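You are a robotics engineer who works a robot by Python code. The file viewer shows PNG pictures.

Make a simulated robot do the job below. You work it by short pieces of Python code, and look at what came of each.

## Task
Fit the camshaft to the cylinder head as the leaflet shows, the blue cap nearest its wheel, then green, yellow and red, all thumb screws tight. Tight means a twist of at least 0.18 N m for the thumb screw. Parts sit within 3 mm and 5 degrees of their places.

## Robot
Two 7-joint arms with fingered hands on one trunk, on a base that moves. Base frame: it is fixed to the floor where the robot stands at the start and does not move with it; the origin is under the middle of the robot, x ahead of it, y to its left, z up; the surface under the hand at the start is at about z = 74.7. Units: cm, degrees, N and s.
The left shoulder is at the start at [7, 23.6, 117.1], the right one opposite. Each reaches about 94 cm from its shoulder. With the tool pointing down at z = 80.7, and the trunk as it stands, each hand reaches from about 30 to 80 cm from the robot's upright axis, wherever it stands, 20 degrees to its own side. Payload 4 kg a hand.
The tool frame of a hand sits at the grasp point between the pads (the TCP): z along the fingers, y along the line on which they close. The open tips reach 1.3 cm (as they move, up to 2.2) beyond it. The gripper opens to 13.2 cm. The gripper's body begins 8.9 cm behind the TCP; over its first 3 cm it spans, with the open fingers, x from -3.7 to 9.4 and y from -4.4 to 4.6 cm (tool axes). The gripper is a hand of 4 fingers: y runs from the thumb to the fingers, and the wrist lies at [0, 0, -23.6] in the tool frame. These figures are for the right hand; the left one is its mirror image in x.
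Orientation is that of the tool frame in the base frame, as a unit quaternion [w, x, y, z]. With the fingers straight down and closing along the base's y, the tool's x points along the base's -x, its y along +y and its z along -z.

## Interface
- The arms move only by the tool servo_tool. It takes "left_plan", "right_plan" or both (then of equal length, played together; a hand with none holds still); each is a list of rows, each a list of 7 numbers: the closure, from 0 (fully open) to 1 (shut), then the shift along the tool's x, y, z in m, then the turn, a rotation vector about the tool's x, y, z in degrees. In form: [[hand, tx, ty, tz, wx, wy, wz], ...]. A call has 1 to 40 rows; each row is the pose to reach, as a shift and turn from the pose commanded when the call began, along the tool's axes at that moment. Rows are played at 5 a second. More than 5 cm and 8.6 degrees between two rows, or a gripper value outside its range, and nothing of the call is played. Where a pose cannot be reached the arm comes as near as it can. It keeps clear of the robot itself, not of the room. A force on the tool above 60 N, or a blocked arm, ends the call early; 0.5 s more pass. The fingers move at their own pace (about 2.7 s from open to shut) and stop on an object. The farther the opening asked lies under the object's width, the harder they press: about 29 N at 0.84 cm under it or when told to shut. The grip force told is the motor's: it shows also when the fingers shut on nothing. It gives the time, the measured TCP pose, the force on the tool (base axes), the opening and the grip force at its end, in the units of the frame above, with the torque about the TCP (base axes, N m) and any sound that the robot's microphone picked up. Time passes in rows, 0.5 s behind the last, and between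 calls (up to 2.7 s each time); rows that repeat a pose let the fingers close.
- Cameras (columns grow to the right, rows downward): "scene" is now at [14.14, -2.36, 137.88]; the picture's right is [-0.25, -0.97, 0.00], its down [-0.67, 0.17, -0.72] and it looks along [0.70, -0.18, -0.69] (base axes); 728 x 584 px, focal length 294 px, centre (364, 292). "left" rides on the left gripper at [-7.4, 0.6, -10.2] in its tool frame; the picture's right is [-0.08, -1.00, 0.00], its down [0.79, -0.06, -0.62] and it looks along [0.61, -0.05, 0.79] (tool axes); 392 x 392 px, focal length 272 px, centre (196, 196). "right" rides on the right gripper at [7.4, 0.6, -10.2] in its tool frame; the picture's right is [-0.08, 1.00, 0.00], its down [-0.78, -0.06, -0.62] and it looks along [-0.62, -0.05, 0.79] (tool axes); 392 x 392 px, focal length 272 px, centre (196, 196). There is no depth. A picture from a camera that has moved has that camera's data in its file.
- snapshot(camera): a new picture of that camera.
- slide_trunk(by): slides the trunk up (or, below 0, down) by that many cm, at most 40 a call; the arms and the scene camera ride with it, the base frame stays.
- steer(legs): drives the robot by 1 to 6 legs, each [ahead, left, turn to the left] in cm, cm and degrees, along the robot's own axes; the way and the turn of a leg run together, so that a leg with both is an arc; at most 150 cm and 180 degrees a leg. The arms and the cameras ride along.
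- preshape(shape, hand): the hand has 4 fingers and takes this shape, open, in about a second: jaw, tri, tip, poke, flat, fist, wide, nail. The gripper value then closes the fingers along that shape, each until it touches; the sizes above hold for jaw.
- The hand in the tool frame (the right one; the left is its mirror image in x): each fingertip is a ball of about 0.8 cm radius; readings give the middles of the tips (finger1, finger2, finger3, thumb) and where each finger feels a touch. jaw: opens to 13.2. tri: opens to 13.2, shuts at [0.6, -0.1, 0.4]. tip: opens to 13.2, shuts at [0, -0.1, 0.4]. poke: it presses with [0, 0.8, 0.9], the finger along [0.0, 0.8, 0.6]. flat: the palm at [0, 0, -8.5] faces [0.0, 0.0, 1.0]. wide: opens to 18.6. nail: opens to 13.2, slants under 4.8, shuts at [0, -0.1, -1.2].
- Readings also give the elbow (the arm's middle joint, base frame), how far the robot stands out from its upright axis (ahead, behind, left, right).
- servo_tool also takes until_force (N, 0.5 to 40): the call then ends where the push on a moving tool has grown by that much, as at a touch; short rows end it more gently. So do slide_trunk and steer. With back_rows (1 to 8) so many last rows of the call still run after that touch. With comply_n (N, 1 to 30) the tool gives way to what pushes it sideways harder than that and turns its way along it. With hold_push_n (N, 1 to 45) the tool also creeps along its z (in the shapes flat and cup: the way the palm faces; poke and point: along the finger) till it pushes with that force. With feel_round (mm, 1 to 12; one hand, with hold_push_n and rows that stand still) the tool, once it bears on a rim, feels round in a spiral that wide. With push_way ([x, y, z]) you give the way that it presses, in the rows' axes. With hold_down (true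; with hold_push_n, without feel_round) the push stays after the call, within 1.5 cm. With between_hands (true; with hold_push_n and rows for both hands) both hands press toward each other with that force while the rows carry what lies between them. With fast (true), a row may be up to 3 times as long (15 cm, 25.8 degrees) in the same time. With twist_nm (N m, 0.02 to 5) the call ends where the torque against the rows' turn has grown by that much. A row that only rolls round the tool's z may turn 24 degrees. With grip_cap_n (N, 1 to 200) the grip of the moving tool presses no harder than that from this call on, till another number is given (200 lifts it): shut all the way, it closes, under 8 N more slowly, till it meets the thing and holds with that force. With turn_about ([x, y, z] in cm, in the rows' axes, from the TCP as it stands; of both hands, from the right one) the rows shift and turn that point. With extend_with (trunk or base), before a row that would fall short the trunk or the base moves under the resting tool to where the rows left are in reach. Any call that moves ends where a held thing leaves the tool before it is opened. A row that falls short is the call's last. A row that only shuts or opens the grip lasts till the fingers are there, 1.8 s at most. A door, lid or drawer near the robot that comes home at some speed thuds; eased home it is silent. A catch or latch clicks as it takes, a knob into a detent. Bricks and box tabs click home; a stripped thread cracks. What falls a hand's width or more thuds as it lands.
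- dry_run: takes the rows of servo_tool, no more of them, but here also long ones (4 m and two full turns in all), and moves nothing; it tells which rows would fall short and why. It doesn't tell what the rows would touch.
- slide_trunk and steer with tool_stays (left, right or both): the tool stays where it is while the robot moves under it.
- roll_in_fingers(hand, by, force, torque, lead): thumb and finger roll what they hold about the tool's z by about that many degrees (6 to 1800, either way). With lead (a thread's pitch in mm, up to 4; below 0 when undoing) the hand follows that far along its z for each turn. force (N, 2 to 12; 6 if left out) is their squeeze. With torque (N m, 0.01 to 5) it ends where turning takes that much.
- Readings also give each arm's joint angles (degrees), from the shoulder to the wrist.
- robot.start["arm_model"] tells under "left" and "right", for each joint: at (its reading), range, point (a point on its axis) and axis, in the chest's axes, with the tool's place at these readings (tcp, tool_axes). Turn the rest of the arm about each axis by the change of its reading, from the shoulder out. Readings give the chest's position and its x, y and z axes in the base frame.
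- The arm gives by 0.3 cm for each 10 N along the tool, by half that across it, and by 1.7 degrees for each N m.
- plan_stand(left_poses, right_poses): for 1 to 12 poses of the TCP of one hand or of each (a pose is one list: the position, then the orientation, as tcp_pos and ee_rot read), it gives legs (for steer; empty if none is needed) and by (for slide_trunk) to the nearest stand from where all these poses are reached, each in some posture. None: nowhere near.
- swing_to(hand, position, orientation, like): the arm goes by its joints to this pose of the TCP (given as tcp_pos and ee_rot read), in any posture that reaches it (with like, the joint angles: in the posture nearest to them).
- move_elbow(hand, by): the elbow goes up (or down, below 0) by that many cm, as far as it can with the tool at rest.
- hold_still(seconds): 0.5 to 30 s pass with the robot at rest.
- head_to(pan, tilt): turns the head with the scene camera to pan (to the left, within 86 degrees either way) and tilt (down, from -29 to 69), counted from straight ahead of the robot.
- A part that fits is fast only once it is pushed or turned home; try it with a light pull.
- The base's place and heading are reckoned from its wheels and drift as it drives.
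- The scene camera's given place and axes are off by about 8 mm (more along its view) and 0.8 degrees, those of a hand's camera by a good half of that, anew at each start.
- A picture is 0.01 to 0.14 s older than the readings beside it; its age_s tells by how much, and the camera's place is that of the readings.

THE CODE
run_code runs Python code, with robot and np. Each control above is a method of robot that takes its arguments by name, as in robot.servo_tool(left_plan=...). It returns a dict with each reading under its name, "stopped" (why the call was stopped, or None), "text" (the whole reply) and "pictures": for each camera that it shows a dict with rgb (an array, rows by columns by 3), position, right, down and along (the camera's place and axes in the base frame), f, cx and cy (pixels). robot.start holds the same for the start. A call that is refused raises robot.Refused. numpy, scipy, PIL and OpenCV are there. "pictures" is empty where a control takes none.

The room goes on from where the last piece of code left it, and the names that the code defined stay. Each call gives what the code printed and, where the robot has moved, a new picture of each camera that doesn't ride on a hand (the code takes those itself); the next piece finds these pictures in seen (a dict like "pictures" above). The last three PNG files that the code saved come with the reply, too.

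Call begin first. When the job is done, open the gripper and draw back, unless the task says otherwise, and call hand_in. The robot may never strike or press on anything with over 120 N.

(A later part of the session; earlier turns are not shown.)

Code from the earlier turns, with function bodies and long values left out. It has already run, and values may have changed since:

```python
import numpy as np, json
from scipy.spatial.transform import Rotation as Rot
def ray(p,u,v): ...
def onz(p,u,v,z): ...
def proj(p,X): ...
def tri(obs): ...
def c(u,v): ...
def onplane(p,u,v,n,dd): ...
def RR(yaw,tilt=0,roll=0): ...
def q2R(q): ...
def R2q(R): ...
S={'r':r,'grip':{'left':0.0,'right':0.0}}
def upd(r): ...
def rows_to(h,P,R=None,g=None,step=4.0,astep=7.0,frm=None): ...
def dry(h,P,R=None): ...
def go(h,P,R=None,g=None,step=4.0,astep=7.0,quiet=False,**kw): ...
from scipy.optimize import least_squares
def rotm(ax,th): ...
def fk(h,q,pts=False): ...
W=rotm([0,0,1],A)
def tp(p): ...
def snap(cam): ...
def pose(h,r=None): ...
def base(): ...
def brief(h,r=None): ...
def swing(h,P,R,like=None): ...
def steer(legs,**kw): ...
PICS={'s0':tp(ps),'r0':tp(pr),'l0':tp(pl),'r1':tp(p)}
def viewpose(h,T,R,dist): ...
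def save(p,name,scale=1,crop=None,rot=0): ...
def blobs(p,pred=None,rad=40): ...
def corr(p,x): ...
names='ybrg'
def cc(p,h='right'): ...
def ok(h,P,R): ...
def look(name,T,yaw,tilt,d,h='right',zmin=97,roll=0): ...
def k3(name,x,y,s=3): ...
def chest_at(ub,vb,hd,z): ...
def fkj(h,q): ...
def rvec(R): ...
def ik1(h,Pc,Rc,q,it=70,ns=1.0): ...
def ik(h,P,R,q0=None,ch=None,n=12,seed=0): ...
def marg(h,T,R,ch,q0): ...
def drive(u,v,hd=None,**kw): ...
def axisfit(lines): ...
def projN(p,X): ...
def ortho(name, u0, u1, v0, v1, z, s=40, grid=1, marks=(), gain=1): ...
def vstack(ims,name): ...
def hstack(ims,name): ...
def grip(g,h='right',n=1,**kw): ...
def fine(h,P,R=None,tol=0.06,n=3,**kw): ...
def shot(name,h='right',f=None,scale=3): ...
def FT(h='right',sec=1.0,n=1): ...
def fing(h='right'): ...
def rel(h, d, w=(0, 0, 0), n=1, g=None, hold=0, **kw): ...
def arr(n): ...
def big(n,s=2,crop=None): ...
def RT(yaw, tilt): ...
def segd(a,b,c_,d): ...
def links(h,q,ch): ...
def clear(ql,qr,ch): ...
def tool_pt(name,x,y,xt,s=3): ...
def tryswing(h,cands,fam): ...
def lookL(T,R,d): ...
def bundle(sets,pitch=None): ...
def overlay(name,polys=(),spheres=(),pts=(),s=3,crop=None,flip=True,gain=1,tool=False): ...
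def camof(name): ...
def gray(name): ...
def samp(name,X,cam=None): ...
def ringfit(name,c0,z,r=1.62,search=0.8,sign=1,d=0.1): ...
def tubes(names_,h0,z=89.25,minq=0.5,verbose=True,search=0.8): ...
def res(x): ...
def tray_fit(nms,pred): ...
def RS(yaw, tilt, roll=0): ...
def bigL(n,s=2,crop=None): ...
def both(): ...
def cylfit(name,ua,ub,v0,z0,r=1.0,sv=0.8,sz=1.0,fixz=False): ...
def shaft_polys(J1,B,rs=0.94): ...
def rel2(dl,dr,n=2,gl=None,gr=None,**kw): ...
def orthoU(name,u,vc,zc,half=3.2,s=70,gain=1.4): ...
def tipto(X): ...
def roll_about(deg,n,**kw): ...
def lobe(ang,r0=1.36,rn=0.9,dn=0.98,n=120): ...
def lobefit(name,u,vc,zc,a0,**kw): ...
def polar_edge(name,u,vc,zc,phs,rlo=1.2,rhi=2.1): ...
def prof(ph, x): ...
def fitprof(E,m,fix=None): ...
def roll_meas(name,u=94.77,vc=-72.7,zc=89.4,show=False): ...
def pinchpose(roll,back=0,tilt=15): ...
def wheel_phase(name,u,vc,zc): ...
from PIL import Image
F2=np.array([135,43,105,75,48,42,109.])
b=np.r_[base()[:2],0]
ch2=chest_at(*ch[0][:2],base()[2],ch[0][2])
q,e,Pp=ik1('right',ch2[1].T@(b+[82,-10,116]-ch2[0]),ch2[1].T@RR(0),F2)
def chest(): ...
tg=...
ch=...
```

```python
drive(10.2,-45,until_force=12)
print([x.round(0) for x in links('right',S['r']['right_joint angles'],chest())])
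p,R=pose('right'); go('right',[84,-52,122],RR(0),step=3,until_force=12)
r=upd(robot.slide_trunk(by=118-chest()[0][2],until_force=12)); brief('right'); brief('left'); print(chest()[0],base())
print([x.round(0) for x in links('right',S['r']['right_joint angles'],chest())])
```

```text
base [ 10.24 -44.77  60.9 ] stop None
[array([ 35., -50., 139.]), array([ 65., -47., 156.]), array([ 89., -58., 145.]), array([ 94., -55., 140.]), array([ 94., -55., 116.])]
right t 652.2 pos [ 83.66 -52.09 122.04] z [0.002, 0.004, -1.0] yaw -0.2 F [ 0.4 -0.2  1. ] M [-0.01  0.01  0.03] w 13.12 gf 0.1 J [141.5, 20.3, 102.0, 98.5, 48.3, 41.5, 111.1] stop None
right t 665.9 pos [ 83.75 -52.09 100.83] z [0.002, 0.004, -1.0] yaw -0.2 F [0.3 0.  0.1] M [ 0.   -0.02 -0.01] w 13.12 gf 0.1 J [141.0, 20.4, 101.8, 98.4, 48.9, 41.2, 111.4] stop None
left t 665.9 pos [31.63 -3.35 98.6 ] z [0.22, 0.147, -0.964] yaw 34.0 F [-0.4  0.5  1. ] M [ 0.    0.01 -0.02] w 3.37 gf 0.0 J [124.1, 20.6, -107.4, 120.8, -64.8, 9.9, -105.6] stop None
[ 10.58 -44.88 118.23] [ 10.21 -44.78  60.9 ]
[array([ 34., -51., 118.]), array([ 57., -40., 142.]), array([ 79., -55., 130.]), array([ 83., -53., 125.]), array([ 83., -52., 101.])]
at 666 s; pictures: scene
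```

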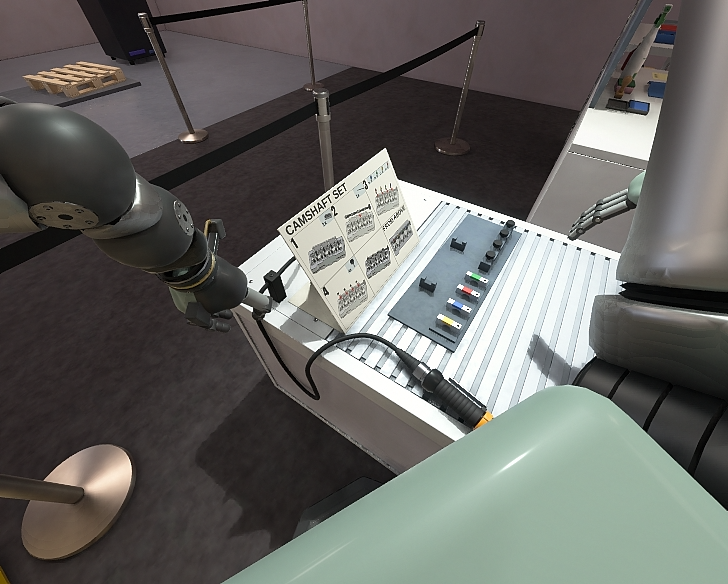

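```python
def at(name,P,R=None,h='right',step=3,wait=0.5):
    R=RR(0) if R is None else R
    if not ok(h,P,R): return None
    r=go(h,P,R,step=step,quiet=True,until_force=None) if False else go(h,P,R,step=step,quiet=True)
    upd(robot.hold_still(seconds=wait)); p=shot(name,h); print(name,p['pose'][0],S['r'][h+'_joint angles']); return p
at('p1',[84,-66,100]); at('p2',[95,-74,98]); at('p3',[85,-76,98]); at('p4',[75,-74,98]); at('p5',[66,-74,98])
hstack([big(n,2) for n in ['p1','p2']],'a.png'); hstack([big(n,2) for n in ['p3','p4']],'b.png'); hstack([big(n,2) for n in ['p5']],'c.png')
ob=tubes(['p1','p2','p3','p4','p5'],(66.8,-72.98,0.45),search=1.2)
```

```text
p1 [ 84.05 -66.08  99.73] [145.0, 34.1, 88.9, 91.4, 51.4, 41.5, 99.1]
p2 [ 95.19 -74.12  98.16] [159.0, 60.6, 92.9, 48.2, 45.3, 63.5, 104.5]
p3 [ 84.78 -75.9   98.08] [151.6, 46.7, 80.5, 79.5, 52.5, 43.8, 95.1]
p4 [ 75.12 -73.91  97.89] [144.4, 37.3, 74.8, 103.3, 56.5, 33.4, 83.9]
p5 [ 66.01 -74.06  98.18] [141.2, 33.9, 66.9, 119.8, 58.5, 28.9, 70.0]
p1 2 [ 87.57 -77.75   1.56] 0.95
p1 3 [ 97.9  -77.66   1.56] 0.93
p2 3 [ 97.92 -77.47   1.58] 0.97
p3 2 [ 87.86 -77.8    1.59] 0.97
p3 3 [ 98.29 -77.69   1.59] 0.92
p4 1 [ 77.49 -77.87   1.59] 0.96
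p4 2 [ 87.79 -77.77   1.58] 0.9
p4 3 [ 98.13 -77.65   1.58] 0.77
p5 0 [ 67.2  -77.96   1.59] 0.95
p5 1 [ 77.5  -77.85   1.59] 0.89
p5 2 [ 87.83 -77.74   1.57] 0.78
p5 3 [ 98.2  -77.64   1.56] 0.64
at 677 s; pictures: scene, a.png, b.png, c.png
```

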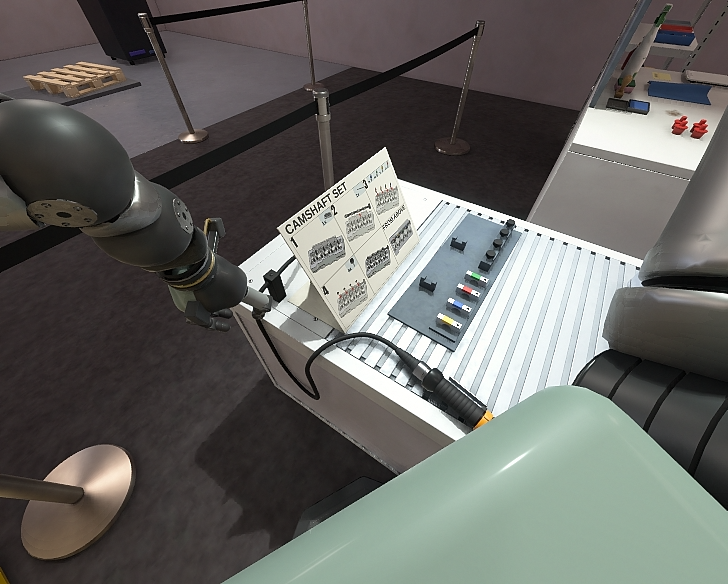

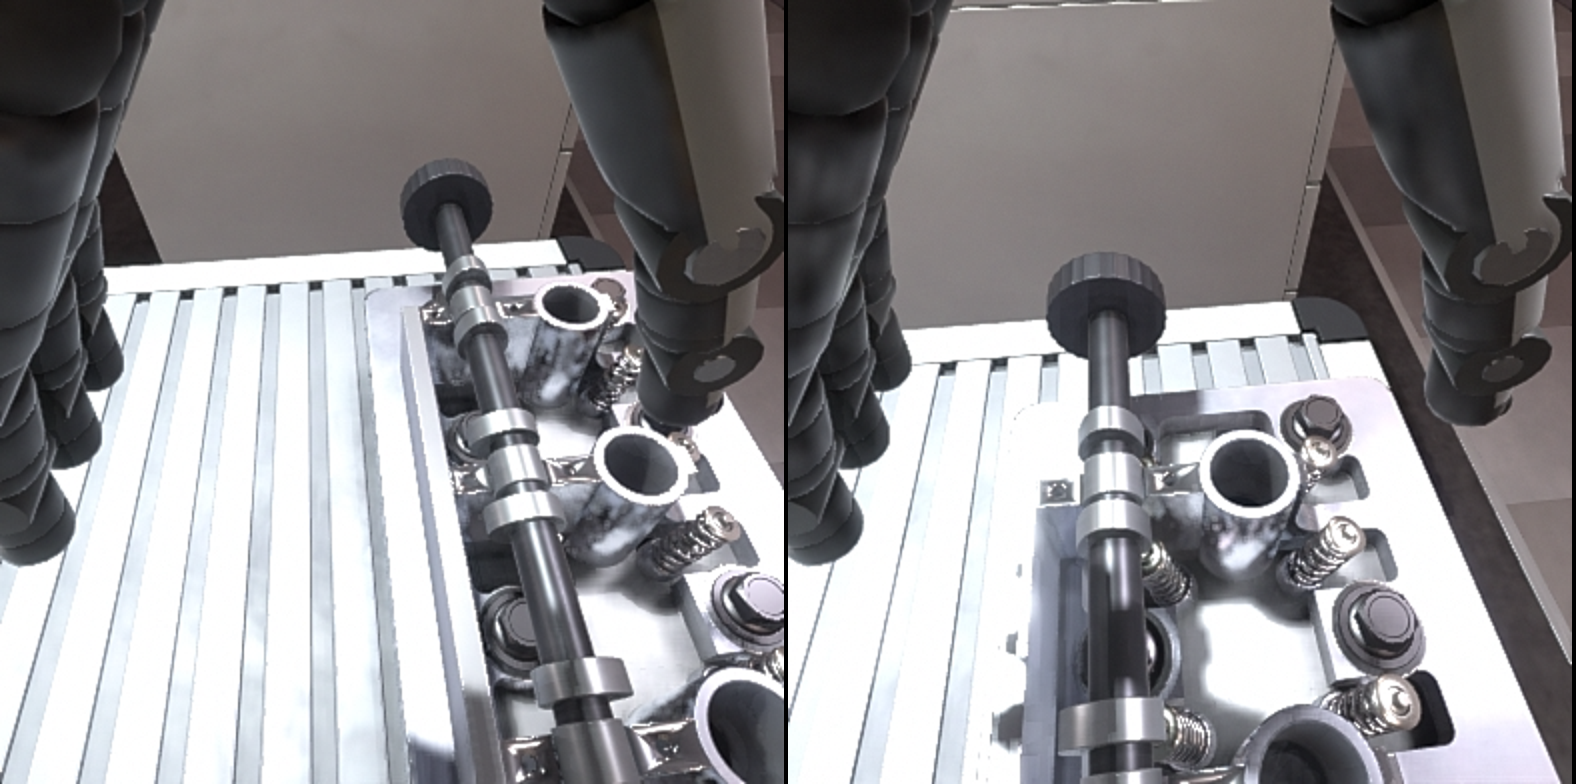

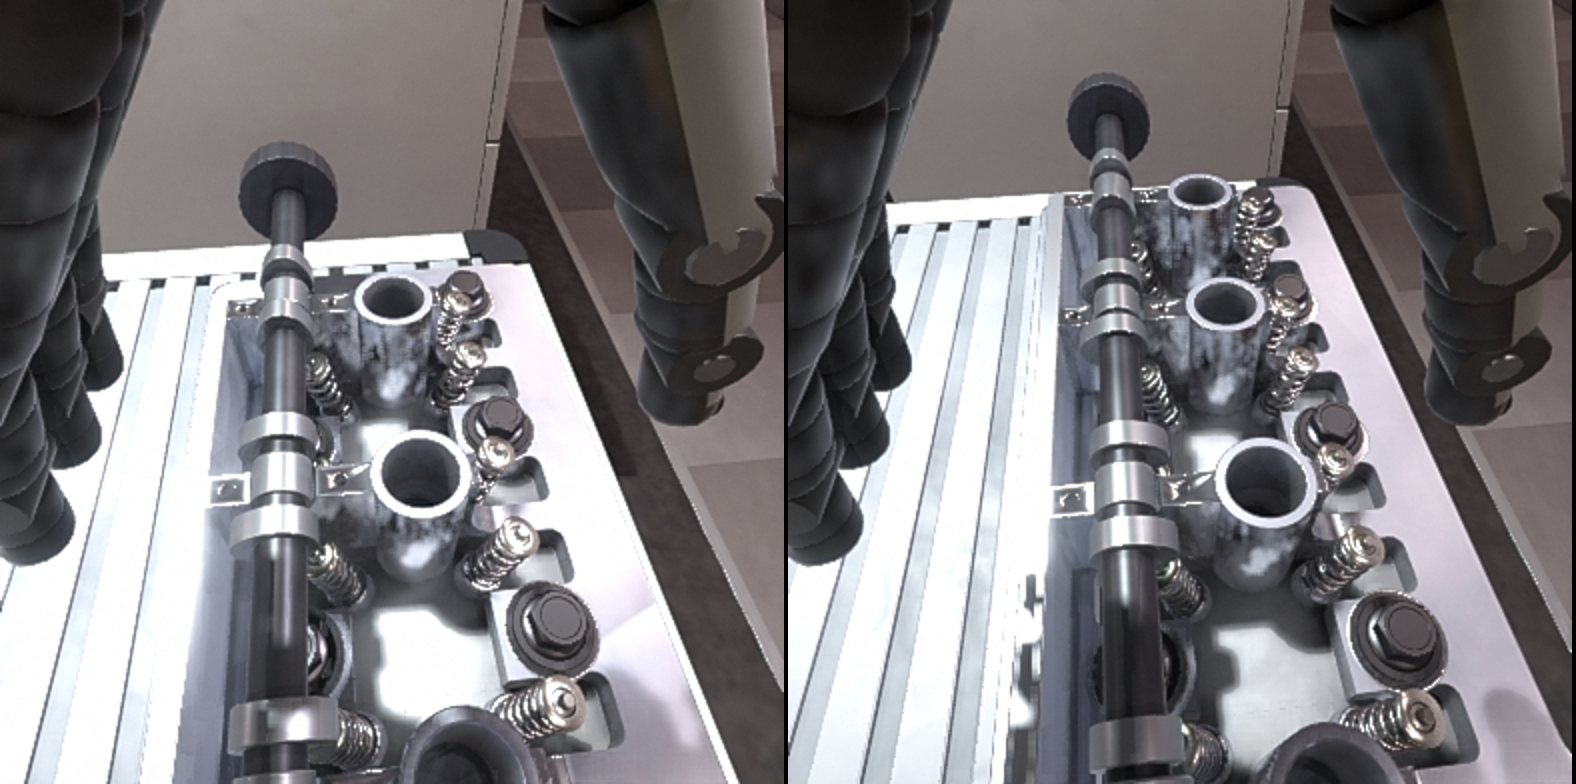

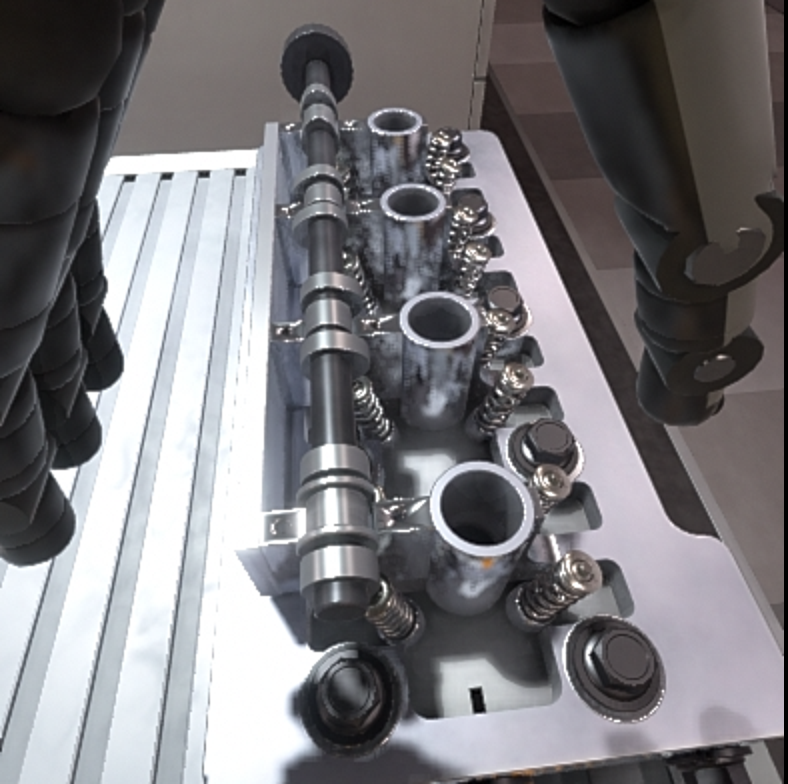

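```python
def zoom(name,X,half=30,s=10,gain=1):
    x,y=proj(camof(name),X); x,y=int(round(392-x)),int(round(392-y))
    a=np.asarray(PICS[name]['rgb']).astype(np.uint8)[::-1,::-1]
    if gain!=1: a=(255*(a/255.)**(1/gain)).astype(np.uint8)
    hx,hy=(half,half) if np.isscalar(half) else half
    im=Image.fromarray(a).crop((x-hx,y-hy,x+hx,y+hy)); return im.resize((im.width*s,im.height*s),Image.BICUBIC)
vstack([zoom('p2',(97.9,-72.1,89.3),(55,22),12,0.6),zoom('p3',(87.8,-72.2,89.3),(55,22),12,0.6)],'a.png')
vstack([zoom('p4',(77.5,-72.3,89.3),(55,22),12,0.6),zoom('p5',(67.2,-72.4,89.3),(55,22),12,0.6)],'b.png')
vstack([zoom('n19',(87.2,-72.8,89.3),(80,30),9,1)],'c.png')
```

```text
at 677 s; pictures: a.png, b.png, c.png
```

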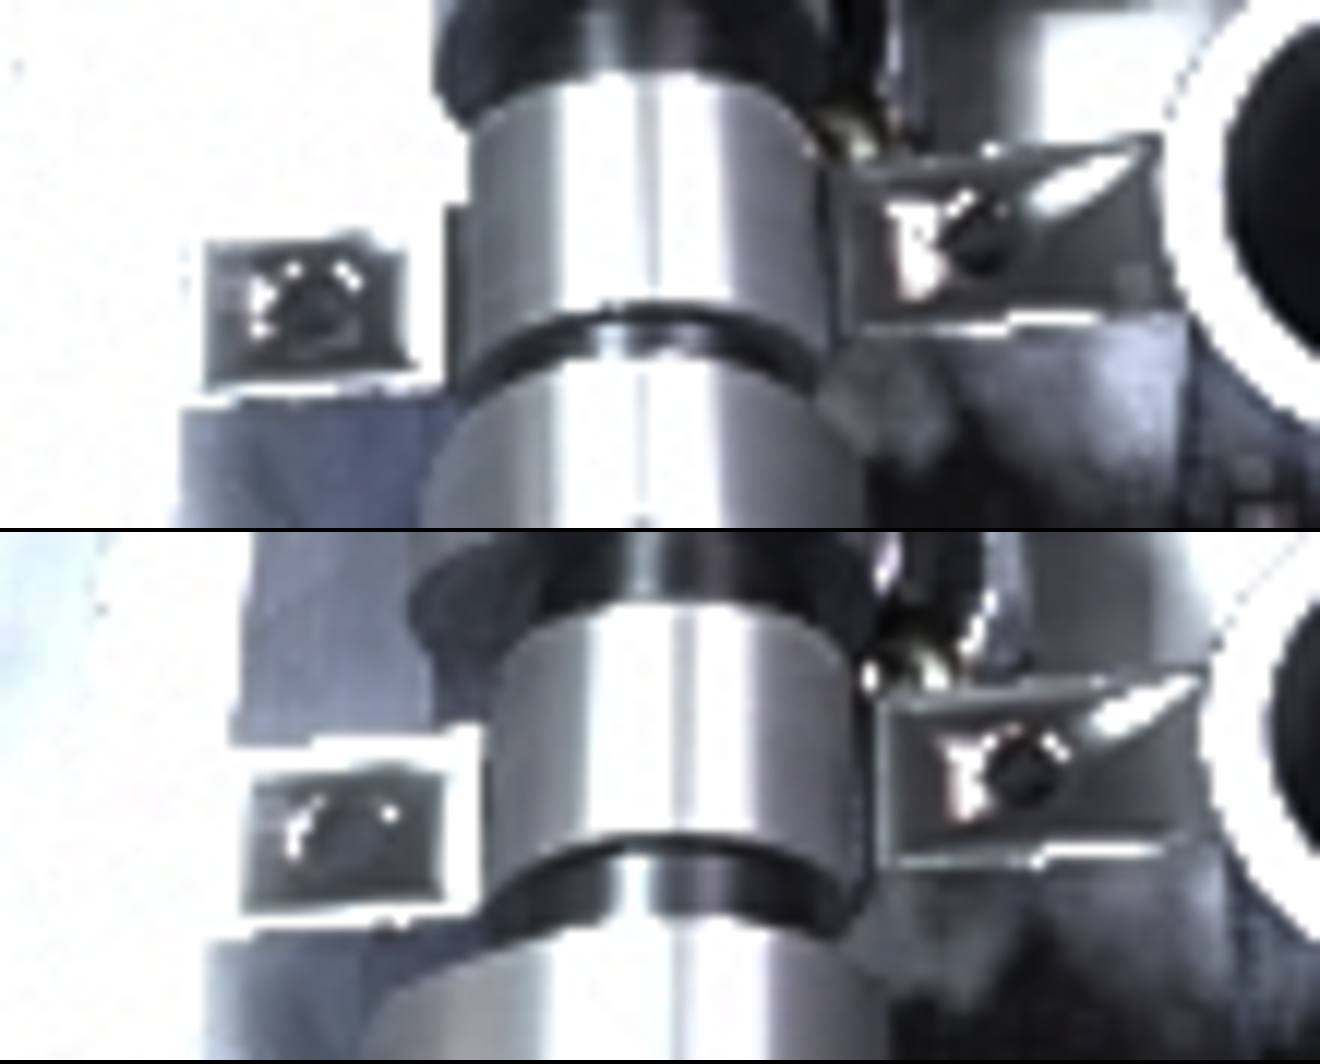

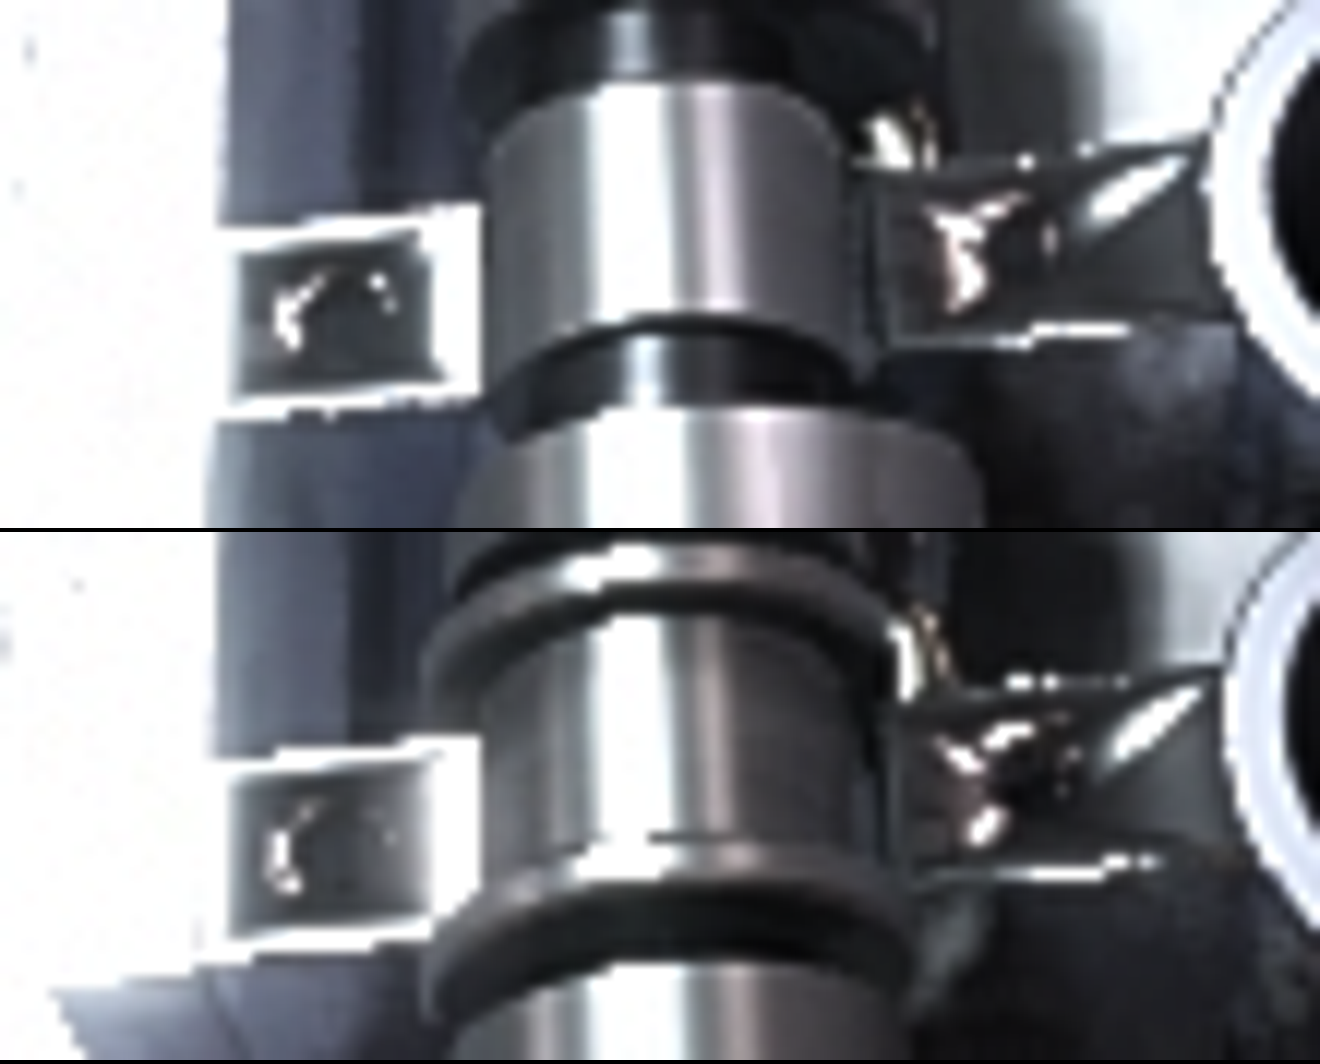

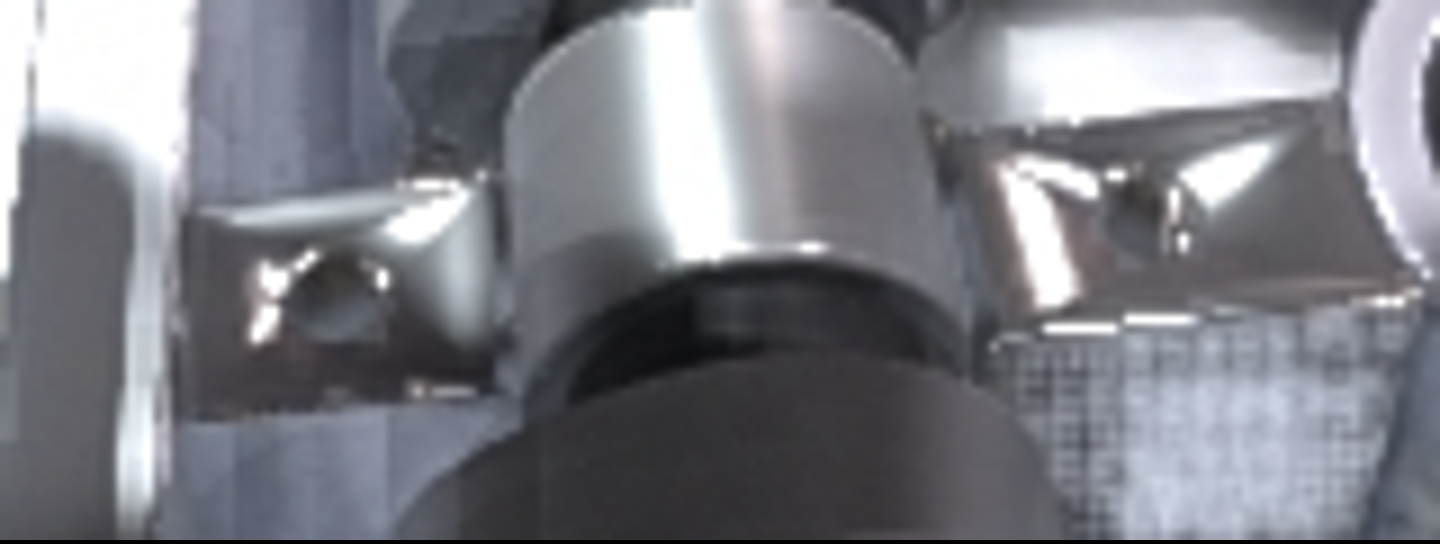

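```python
def head_fit(ob,z0=89.3,fixz=None,fixp=None):
    def res(x):
        a=np.radians(x[2]); e=np.array([np.cos(a),np.sin(a)])
        r_=[proj(camof(nm),np.r_[x[:2]+x[4]*i*e,x[3]])-uv for nm,i,uv in ob]
        return np.r_[np.concatenate(r_),0 if fixz is None else (x[3]-fixz)*100,0 if fixp is None else (x[4]-fixp)*100]
    o=least_squares(res,[67.2,-78,0.5,z0,10.22]); print('tube0',o.x.round(3).tolist(),'rms',np.sqrt((o.fun**2).mean())); return o.x
hx=head_fit(ob); hx=head_fit(ob,fixp=10.2)
ims=[]
for nm,i in [('p2',3),('p3',2),('p4',1),('p5',0)]:
    c,q=ringfit(nm,hx[:2]+[10.2*i,0.09*i],hx[3]); print(nm,c)
    ims.append(ortho(nm,c[0]-1.5,c[0]+1.5,c[1]-2.5,c[1]+9.5,hx[3],s=90,marks=[(c[0],c[1],1.58),(c[0],c[1]+3.3,0.3),(c[0],c[1]+7.7,0.3)],gain=0.8))
hstack(ims,'a.png')
```

```text
tube0 [67.142, -77.96, 0.691, 89.393, 10.251] rms 0.7076752247940169
tube0 [67.194, -77.958, 0.72, 89.436, 10.204] rms 0.7613297530128434
p2 [ 97.82 -77.44   1.57]
p3 [ 87.76 -77.78   1.57]
p4 [ 77.39 -77.83   1.57]
p5 [ 67.11 -77.92   1.57]
at 677 s; pictures: a.png
```

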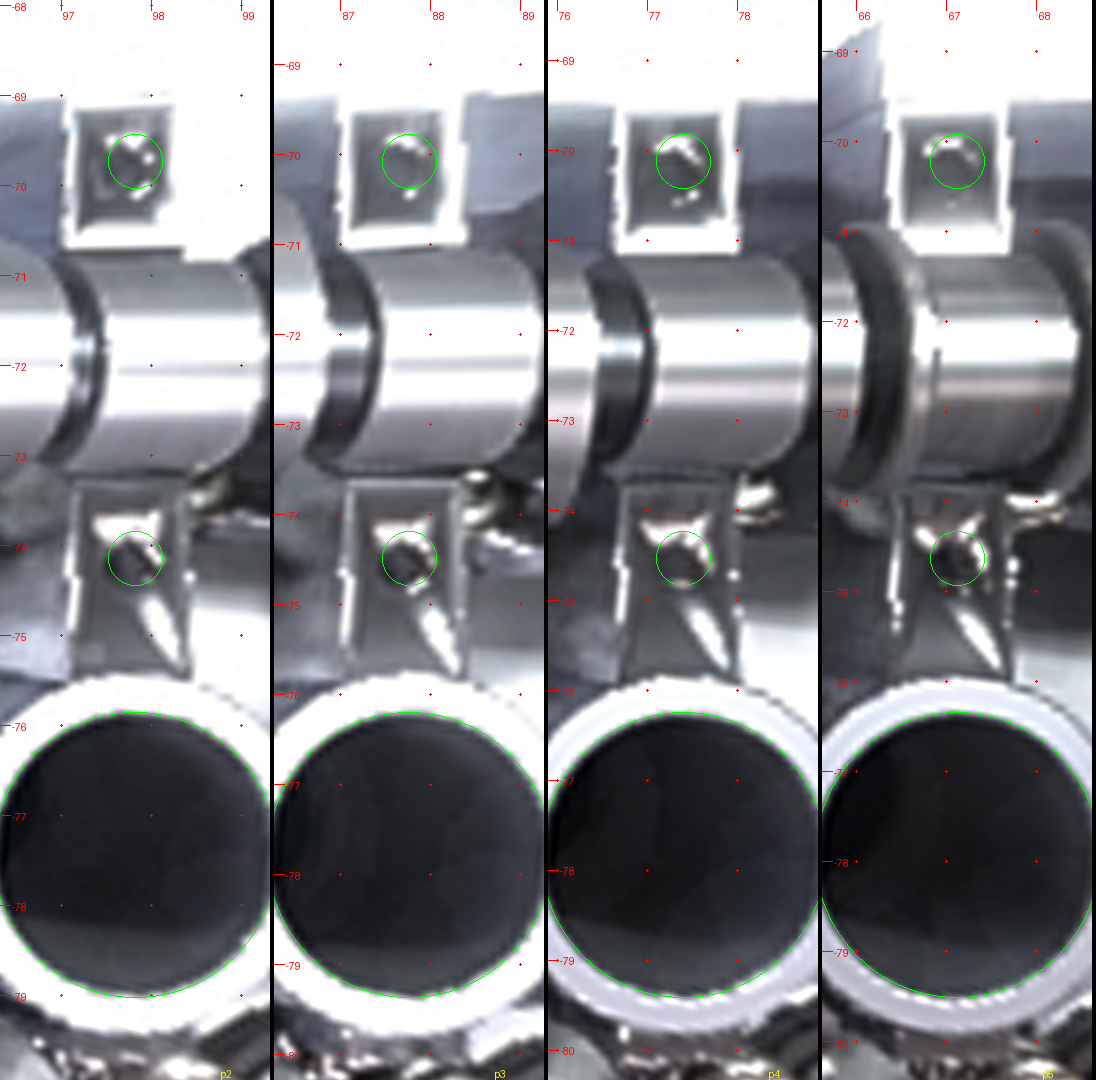

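```python
go('right',[72,-52,99],RR(0),step=4,quiet=True)
at('q1',[72,-36,92]); at('q2',[80,-31,88]); at('q3',[68,-30,86]); at('q4',[70,-30,86],RR(35))
hstack([big(n,2) for n in ['q1','q2']],'a.png'); hstack([big(n,2) for n in ['q3','q4']],'b.png')
print(names)
pred={n:np.array([64.6+5.97*i,-30-0.18*i,78.9]) for i,n in enumerate(names)}
tx=tray_fit(['q1','q2','q3','q4'],pred)
```

```text
q1 [ 71.94 -35.99  92.03] [125.1, -4.8, 114.1, 119.2, 54.9, 20.9, 127.4]
q2 [ 80.   -31.32  87.76] [118.3, 5.2, 120.8, 97.6, 53.6, 23.5, 138.2]
q3 [ 67.8  -30.08  86.12] [120.0, -11.1, 124.5, 120.2, 52.0, 12.1, 136.2]
q4 [ 70.11 -29.73  85.95] [116.3, -9.9, 120.8, 115.1, 56.2, 13.4, 103.7]
ybrg
tray [ 64.54 -30.32  -1.55] 13 rms 1.0559926205377936
at 687 s; pictures: scene, a.png, b.png
```

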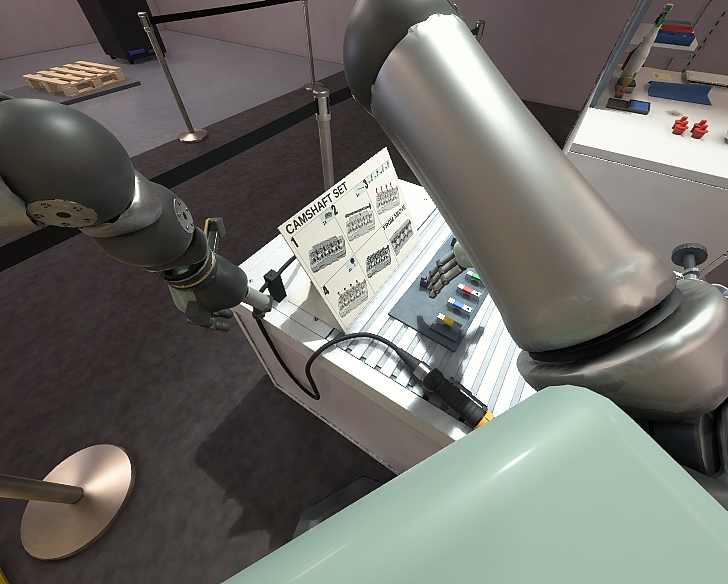

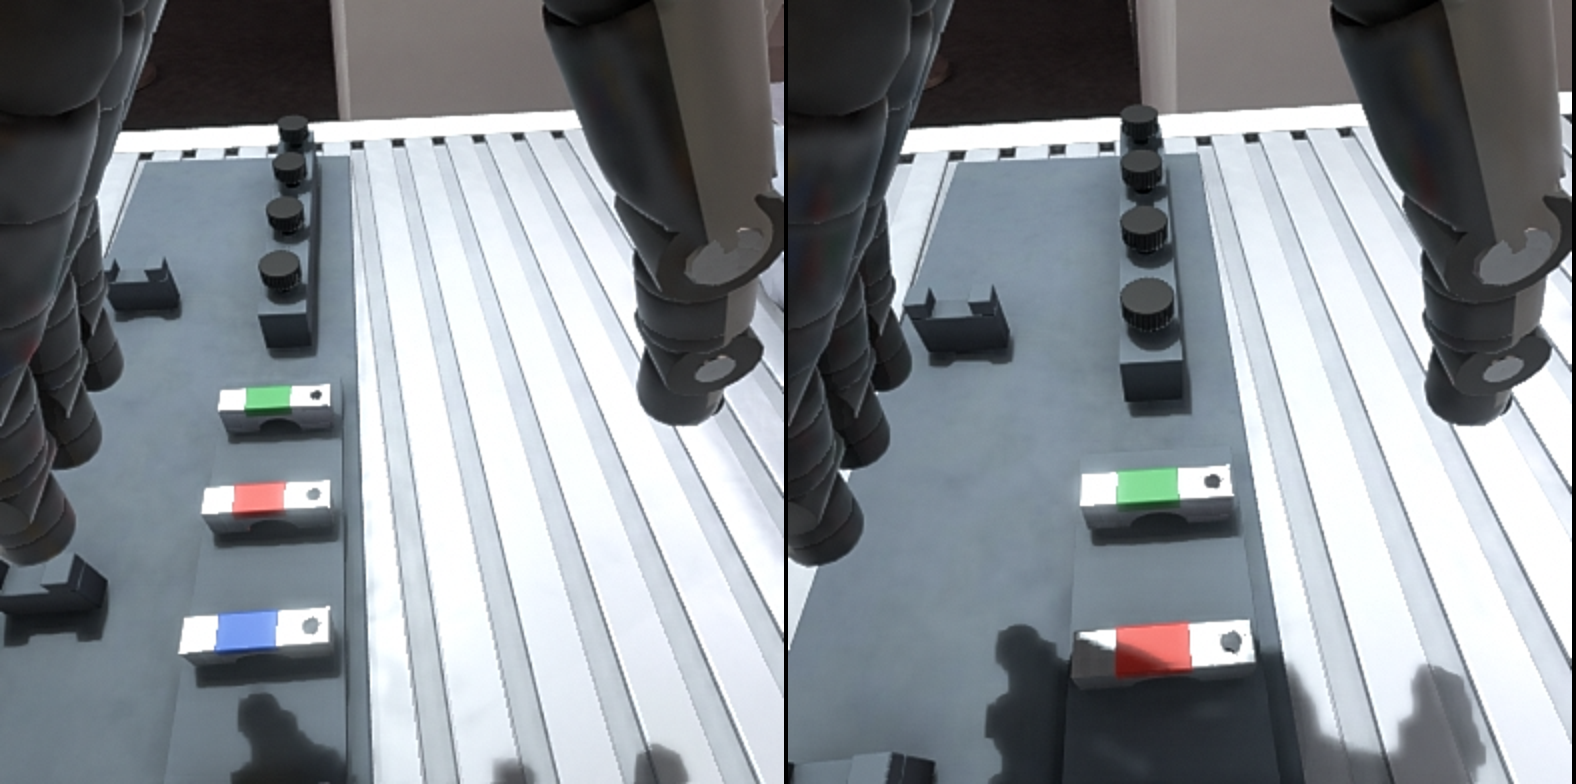

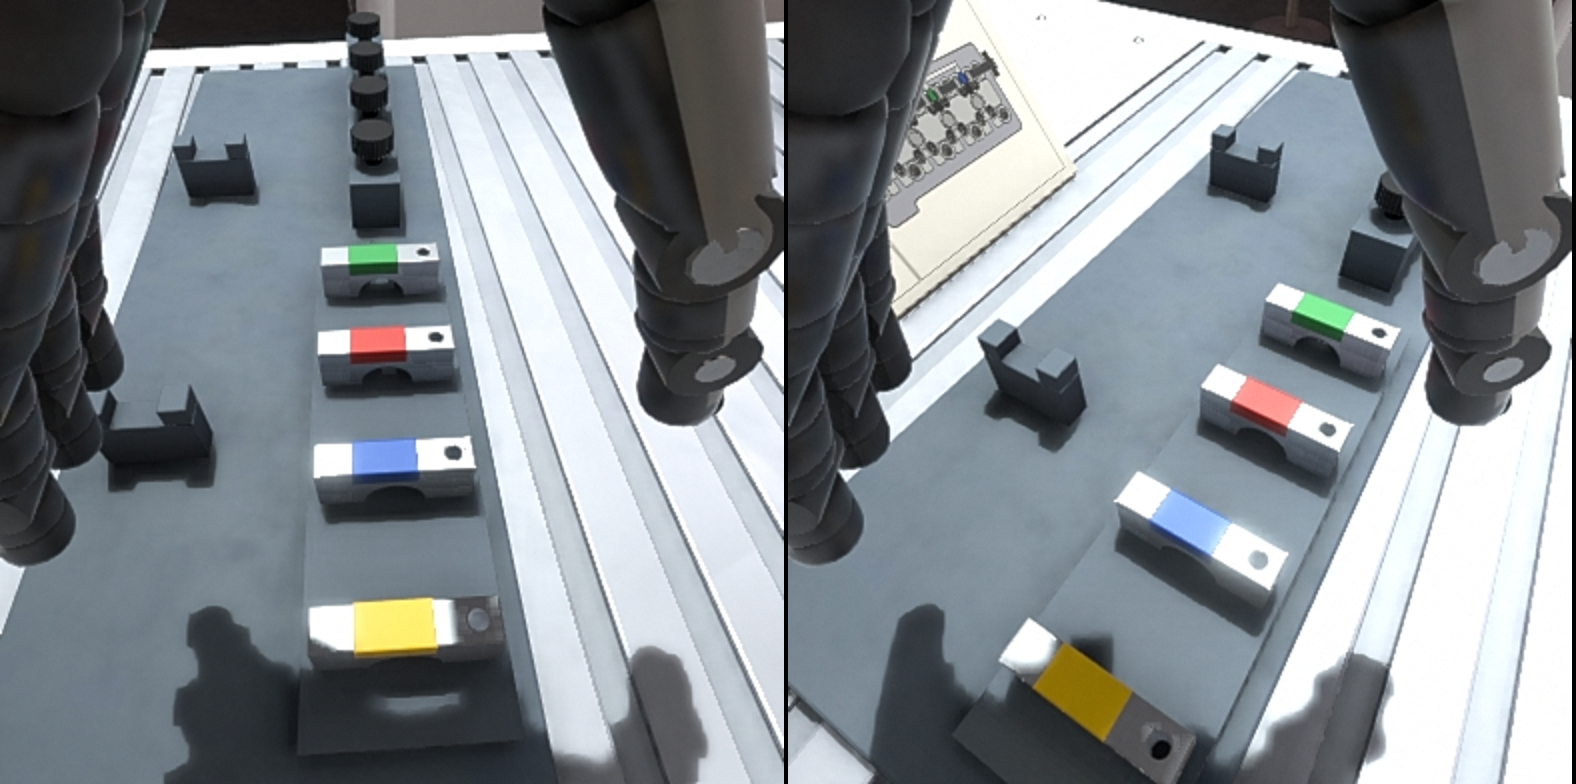

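```python
c=tx[:2]+5.97*np.array([np.cos(np.radians(tx[2])),np.sin(np.radians(tx[2]))]); print(c)
ims=[ortho(nm,c[0]-2.2,c[0]+1.5,c[1]-4.2,c[1]+3.5,78.9,s=120) for nm in ['q1','q3','q4']]
hstack(ims,'a.png')
vstack([zoom('q3',np.r_[c,78.3],(55,28),10,1),zoom('q4',np.r_[c,78.3],(55,40),10,1)],'b.png')
obs=[(camof(nm),)+tuple(blobs(PICS[nm],pred,45)['b'][0]) for nm in ['q1','q3','q4']]
print(tri(obs))
```

```text
[ 70.51 -30.48]
(array([ 70.64, -30.42,  78.66]), [array([-0.7, -1.2]), array([1.5, 1.2]), array([-0.7, -0.4])])
at 687 s; pictures: a.png, b.png
```

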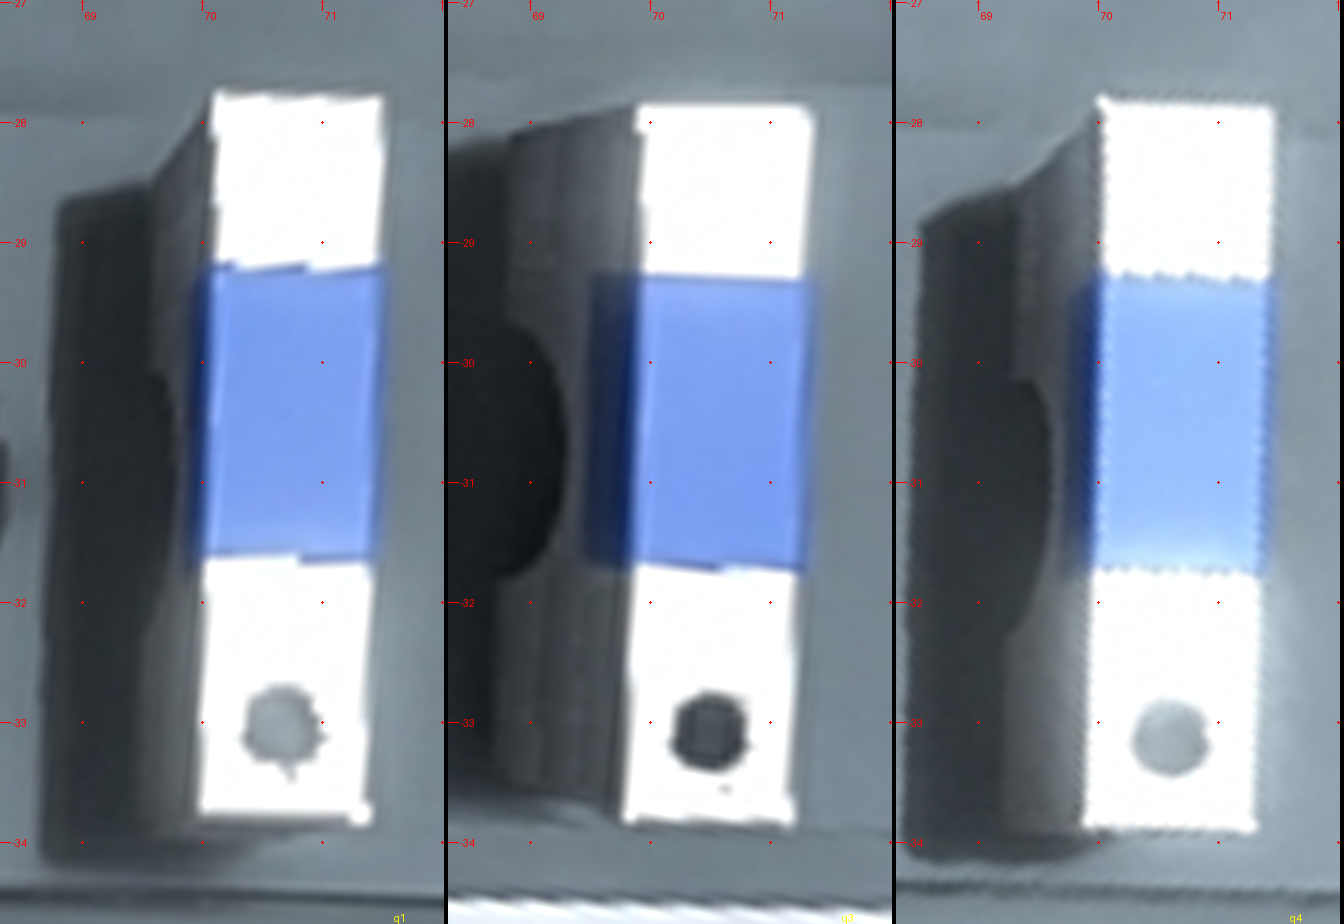

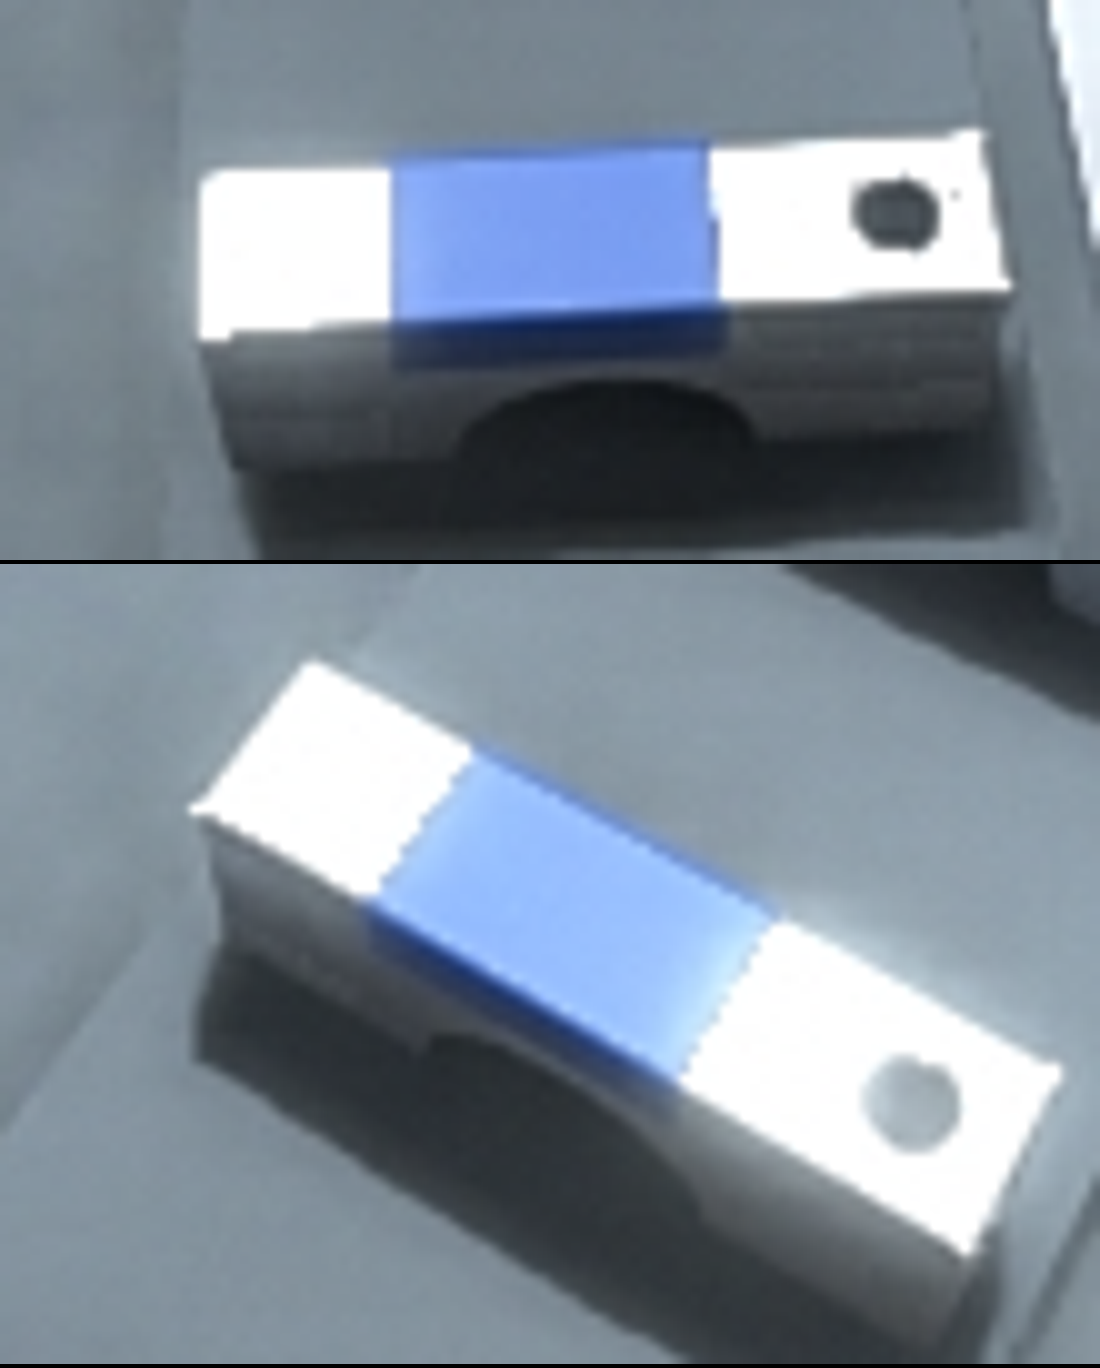

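```python
from scipy.ndimage import map_coordinates, gaussian_filter
CAPD=dict(L=5.95,Wd=1.36,a=1.55,b=-0.85,H=2.05,ph=0.7)
def cap_edges(D=CAPD,full=True):
    l,w=D['L']/2,D['Wd']/2; H=D['H']
    # cap frame: origin middle of the top, x along u, y along v, z up
    E=[((-w,-l,0),(-w,l,0),'near'),((w,-l,0),(w,l,0),'far'),((-w,l,0),(w,l,0),'endL'),((-w,-l,0),(w,-l,0),'endR'),
       ((-w,D['a'],0),(w,D['a'],0),'pa'),((-w,D['b'],0),(w,D['b'],0),'pb')]
    if full: E+=[((-w,D['a'],-D['ph']),(-w,D['b'],-D['ph']),'pl'),((-w,l,-H),(-w,1.3,-H),'bl'),((-w,-l,-H),(-w,-1.3,-H),'br')]
    return E
def edge_pts(name,cam,P0,P1,n,rng):
    im=PICS[name].get('_f')
    if im is None: im=PICS[name]['_f']=np.asarray(PICS[name]['rgb']).astype(float)
    ts=np.linspace(0.12,0.88,n); out=[]
    a,b=proj(cam,P0),proj(cam,P1); d=(b-a)/np.linalg.norm(b-a); nr=np.array([-d[1],d[0]])
    ss=np.arange(-rng,rng+.01,0.25)
    for t in ts:
        c=proj(cam,P0+(P1-P0)*t)
        if not(4<c[0]<388 and 4<c[1]<388): continue
        prof=0
        for k in (-1,0,1):
            xy=c+d*k+ss[:,None]*nr
            prof=prof+np.stack([map_coordinates(im[...,ch],[xy[:,1]-.5,xy[:,0]-.5],order=1,mode='nearest') for ch in range(3)],-1)/3
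        g=np.linalg.norm(prof[6:]-prof[:-6],axis=1); sg=ss[3:-3]
        gw=g*np.exp(-0.5*(sg/(rng*1.0))**2); i=np.argmax(gw)
        if g[i]<14 or i==0 or i==len(g)-1: continue
        j0,j1=max(0,i-4),min(len(g),i+5); ww=np.clip(g[j0:j1]-0.6*g[i],0,None)
        out.append((t,c+nr*(ww@sg[j0:j1])/ww.sum(),nr,g[i]))
    return out
def capT(x,R0_):  # x: position and a small turn (deg) on top of R0_
    return np.array(x[:3]),Rot.from_rotvec(x[3:6],degrees=True).as_matrix()@R0_
def cap_fit(name,C0,R0_,sig=(1,1,0.01,0.01,0.01,5),D=CAPD,skip=(),rngs=(6,4,2.5,2.5),full=True,draw=False,cam=None):
    cam=cam or camof(name); x=np.r_[C0,0,0,0].astype(float); x0=x.copy(); E=[e for e in cap_edges(D,full) if e[2] not in skip]
    for rng in rngs:
        C,R=capT(x,R0_); ms=[]
        for p0,p1,tag in E:
            p0,p1=np.array(p0,float),np.array(p1,float); n=max(4,int(np.linalg.norm(p1-p0)*3))
            for t,uv,nr,g in edge_pts(name,cam,C+R@p0,C+R@p1,n,rng): ms.append((p0+(p1-p0)*t,uv,nr,tag))
        def res(x):
            C,R=capT(x,R0_)
            return np.r_[[(proj(cam,C+R@m[0])-m[1])@m[2]/0.5 for m in ms],(x-x0)/np.array(sig)*2]
        o=least_squares(res,x,loss='soft_l1'); x=o.x
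    rr=o.fun[:len(ms)]*0.5; tags=np.array([m[3] for m in ms])
    info={t:(int((tags==t).sum()),round(float(np.median(rr[tags==t])),2)) for t in dict.fromkeys(tags)}
    C,R=capT(x,R0_)
    return C,R,x,info
def cap_polys(C,R,D=CAPD):
    P=[[C+R@np.array(a,float),C+R@np.array(b,float)] for a,b,t in cap_edges(D)]
    th=np.linspace(0,2*np.pi,25); P.append([C+R@np.array([.3*np.cos(t),-2.2+.3*np.sin(t),0]) for t in th])
    th=np.linspace(0,np.pi,25); P.append([C+R@np.array([-D['Wd']/2,1.22*np.cos(t),-D['H']+1.22*np.sin(t)]) for t in th])
    return P
def ovz(name,polys,X,half=(60,35),s=8,gain=1,**kw):
    x,y=proj(camof(name),X); x,y=int(392-x),int(392-y)
    return overlay(name,polys,s=s,crop=(x-half[0],y-half[1],x+half[0],y+half[1]),gain=gain,**kw)
Rzd=lambda a:rotm([0,0,1],np.radians(a))
ims=[]
for nm in ['q1','q3','q4']:
    C,R,x,info=cap_fit(nm,[70.65,-30.83,79.05],Rzd(-1.3)); print(nm,x.round(2),info); ims.append(ovz(nm,cap_polys(C,R),C-[0,0,.7],(60,38),7))
    C,R,x,info=cap_fit(nm,[70.65,-30.83,79.05],Rzd(-1.3),sig=(1,1,2,.01,.01,5)); print('   free z',x.round(2))
vstack(ims,'a.png')
```

```text
q1 [ 70.68 -30.81  79.05   0.     0.    -0.37] {np.str_('near'): (17, 0.03), np.str_('far'): (17, -0.1), np.str_('endL'): (4, 0.0), np.str_('endR'): (4, -0.05), np.str_('pa'): (4, 0.34), np.str_('pb'): (4, -0.32), np.str_('bl'): (5, -0.32), np.str_('br'): (5, 0.31)}
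   free z [ 70.65 -30.84  79.18  -0.     0.    -0.36]
q3 [ 70.45 -30.84  79.05   0.     0.    -0.41] {np.str_('near'): (17, -0.13), np.str_('far'): (17, -0.15), np.str_('endL'): (4, -0.1), np.str_('endR'): (4, 0.28), np.str_('pa'): (4, 0.04), np.str_('pb'): (4, -0.22), np.str_('pl'): (5, -0.28), np.str_('bl'): (5, -0.51), np.str_('br'): (5, 0.39)}
   free z [ 70.44 -30.84  79.07   0.     0.    -0.41]
q4 [ 70.6  -30.9   79.05   0.     0.    -0.42] {np.str_('near'): (17, -0.01), np.str_('far'): (17, -0.23), np.str_('endL'): (4, 0.32), np.str_('endR'): (4, -0.23), np.str_('pa'): (4, 0.44), np.str_('pb'): (4, -0.39), np.str_('bl'): (5, -0.58), np.str_('br'): (5, 0.42)}
   free z [ 70.51 -30.94  79.27  -0.     0.    -0.4 ]
at 687 s; pictures: a.png
```

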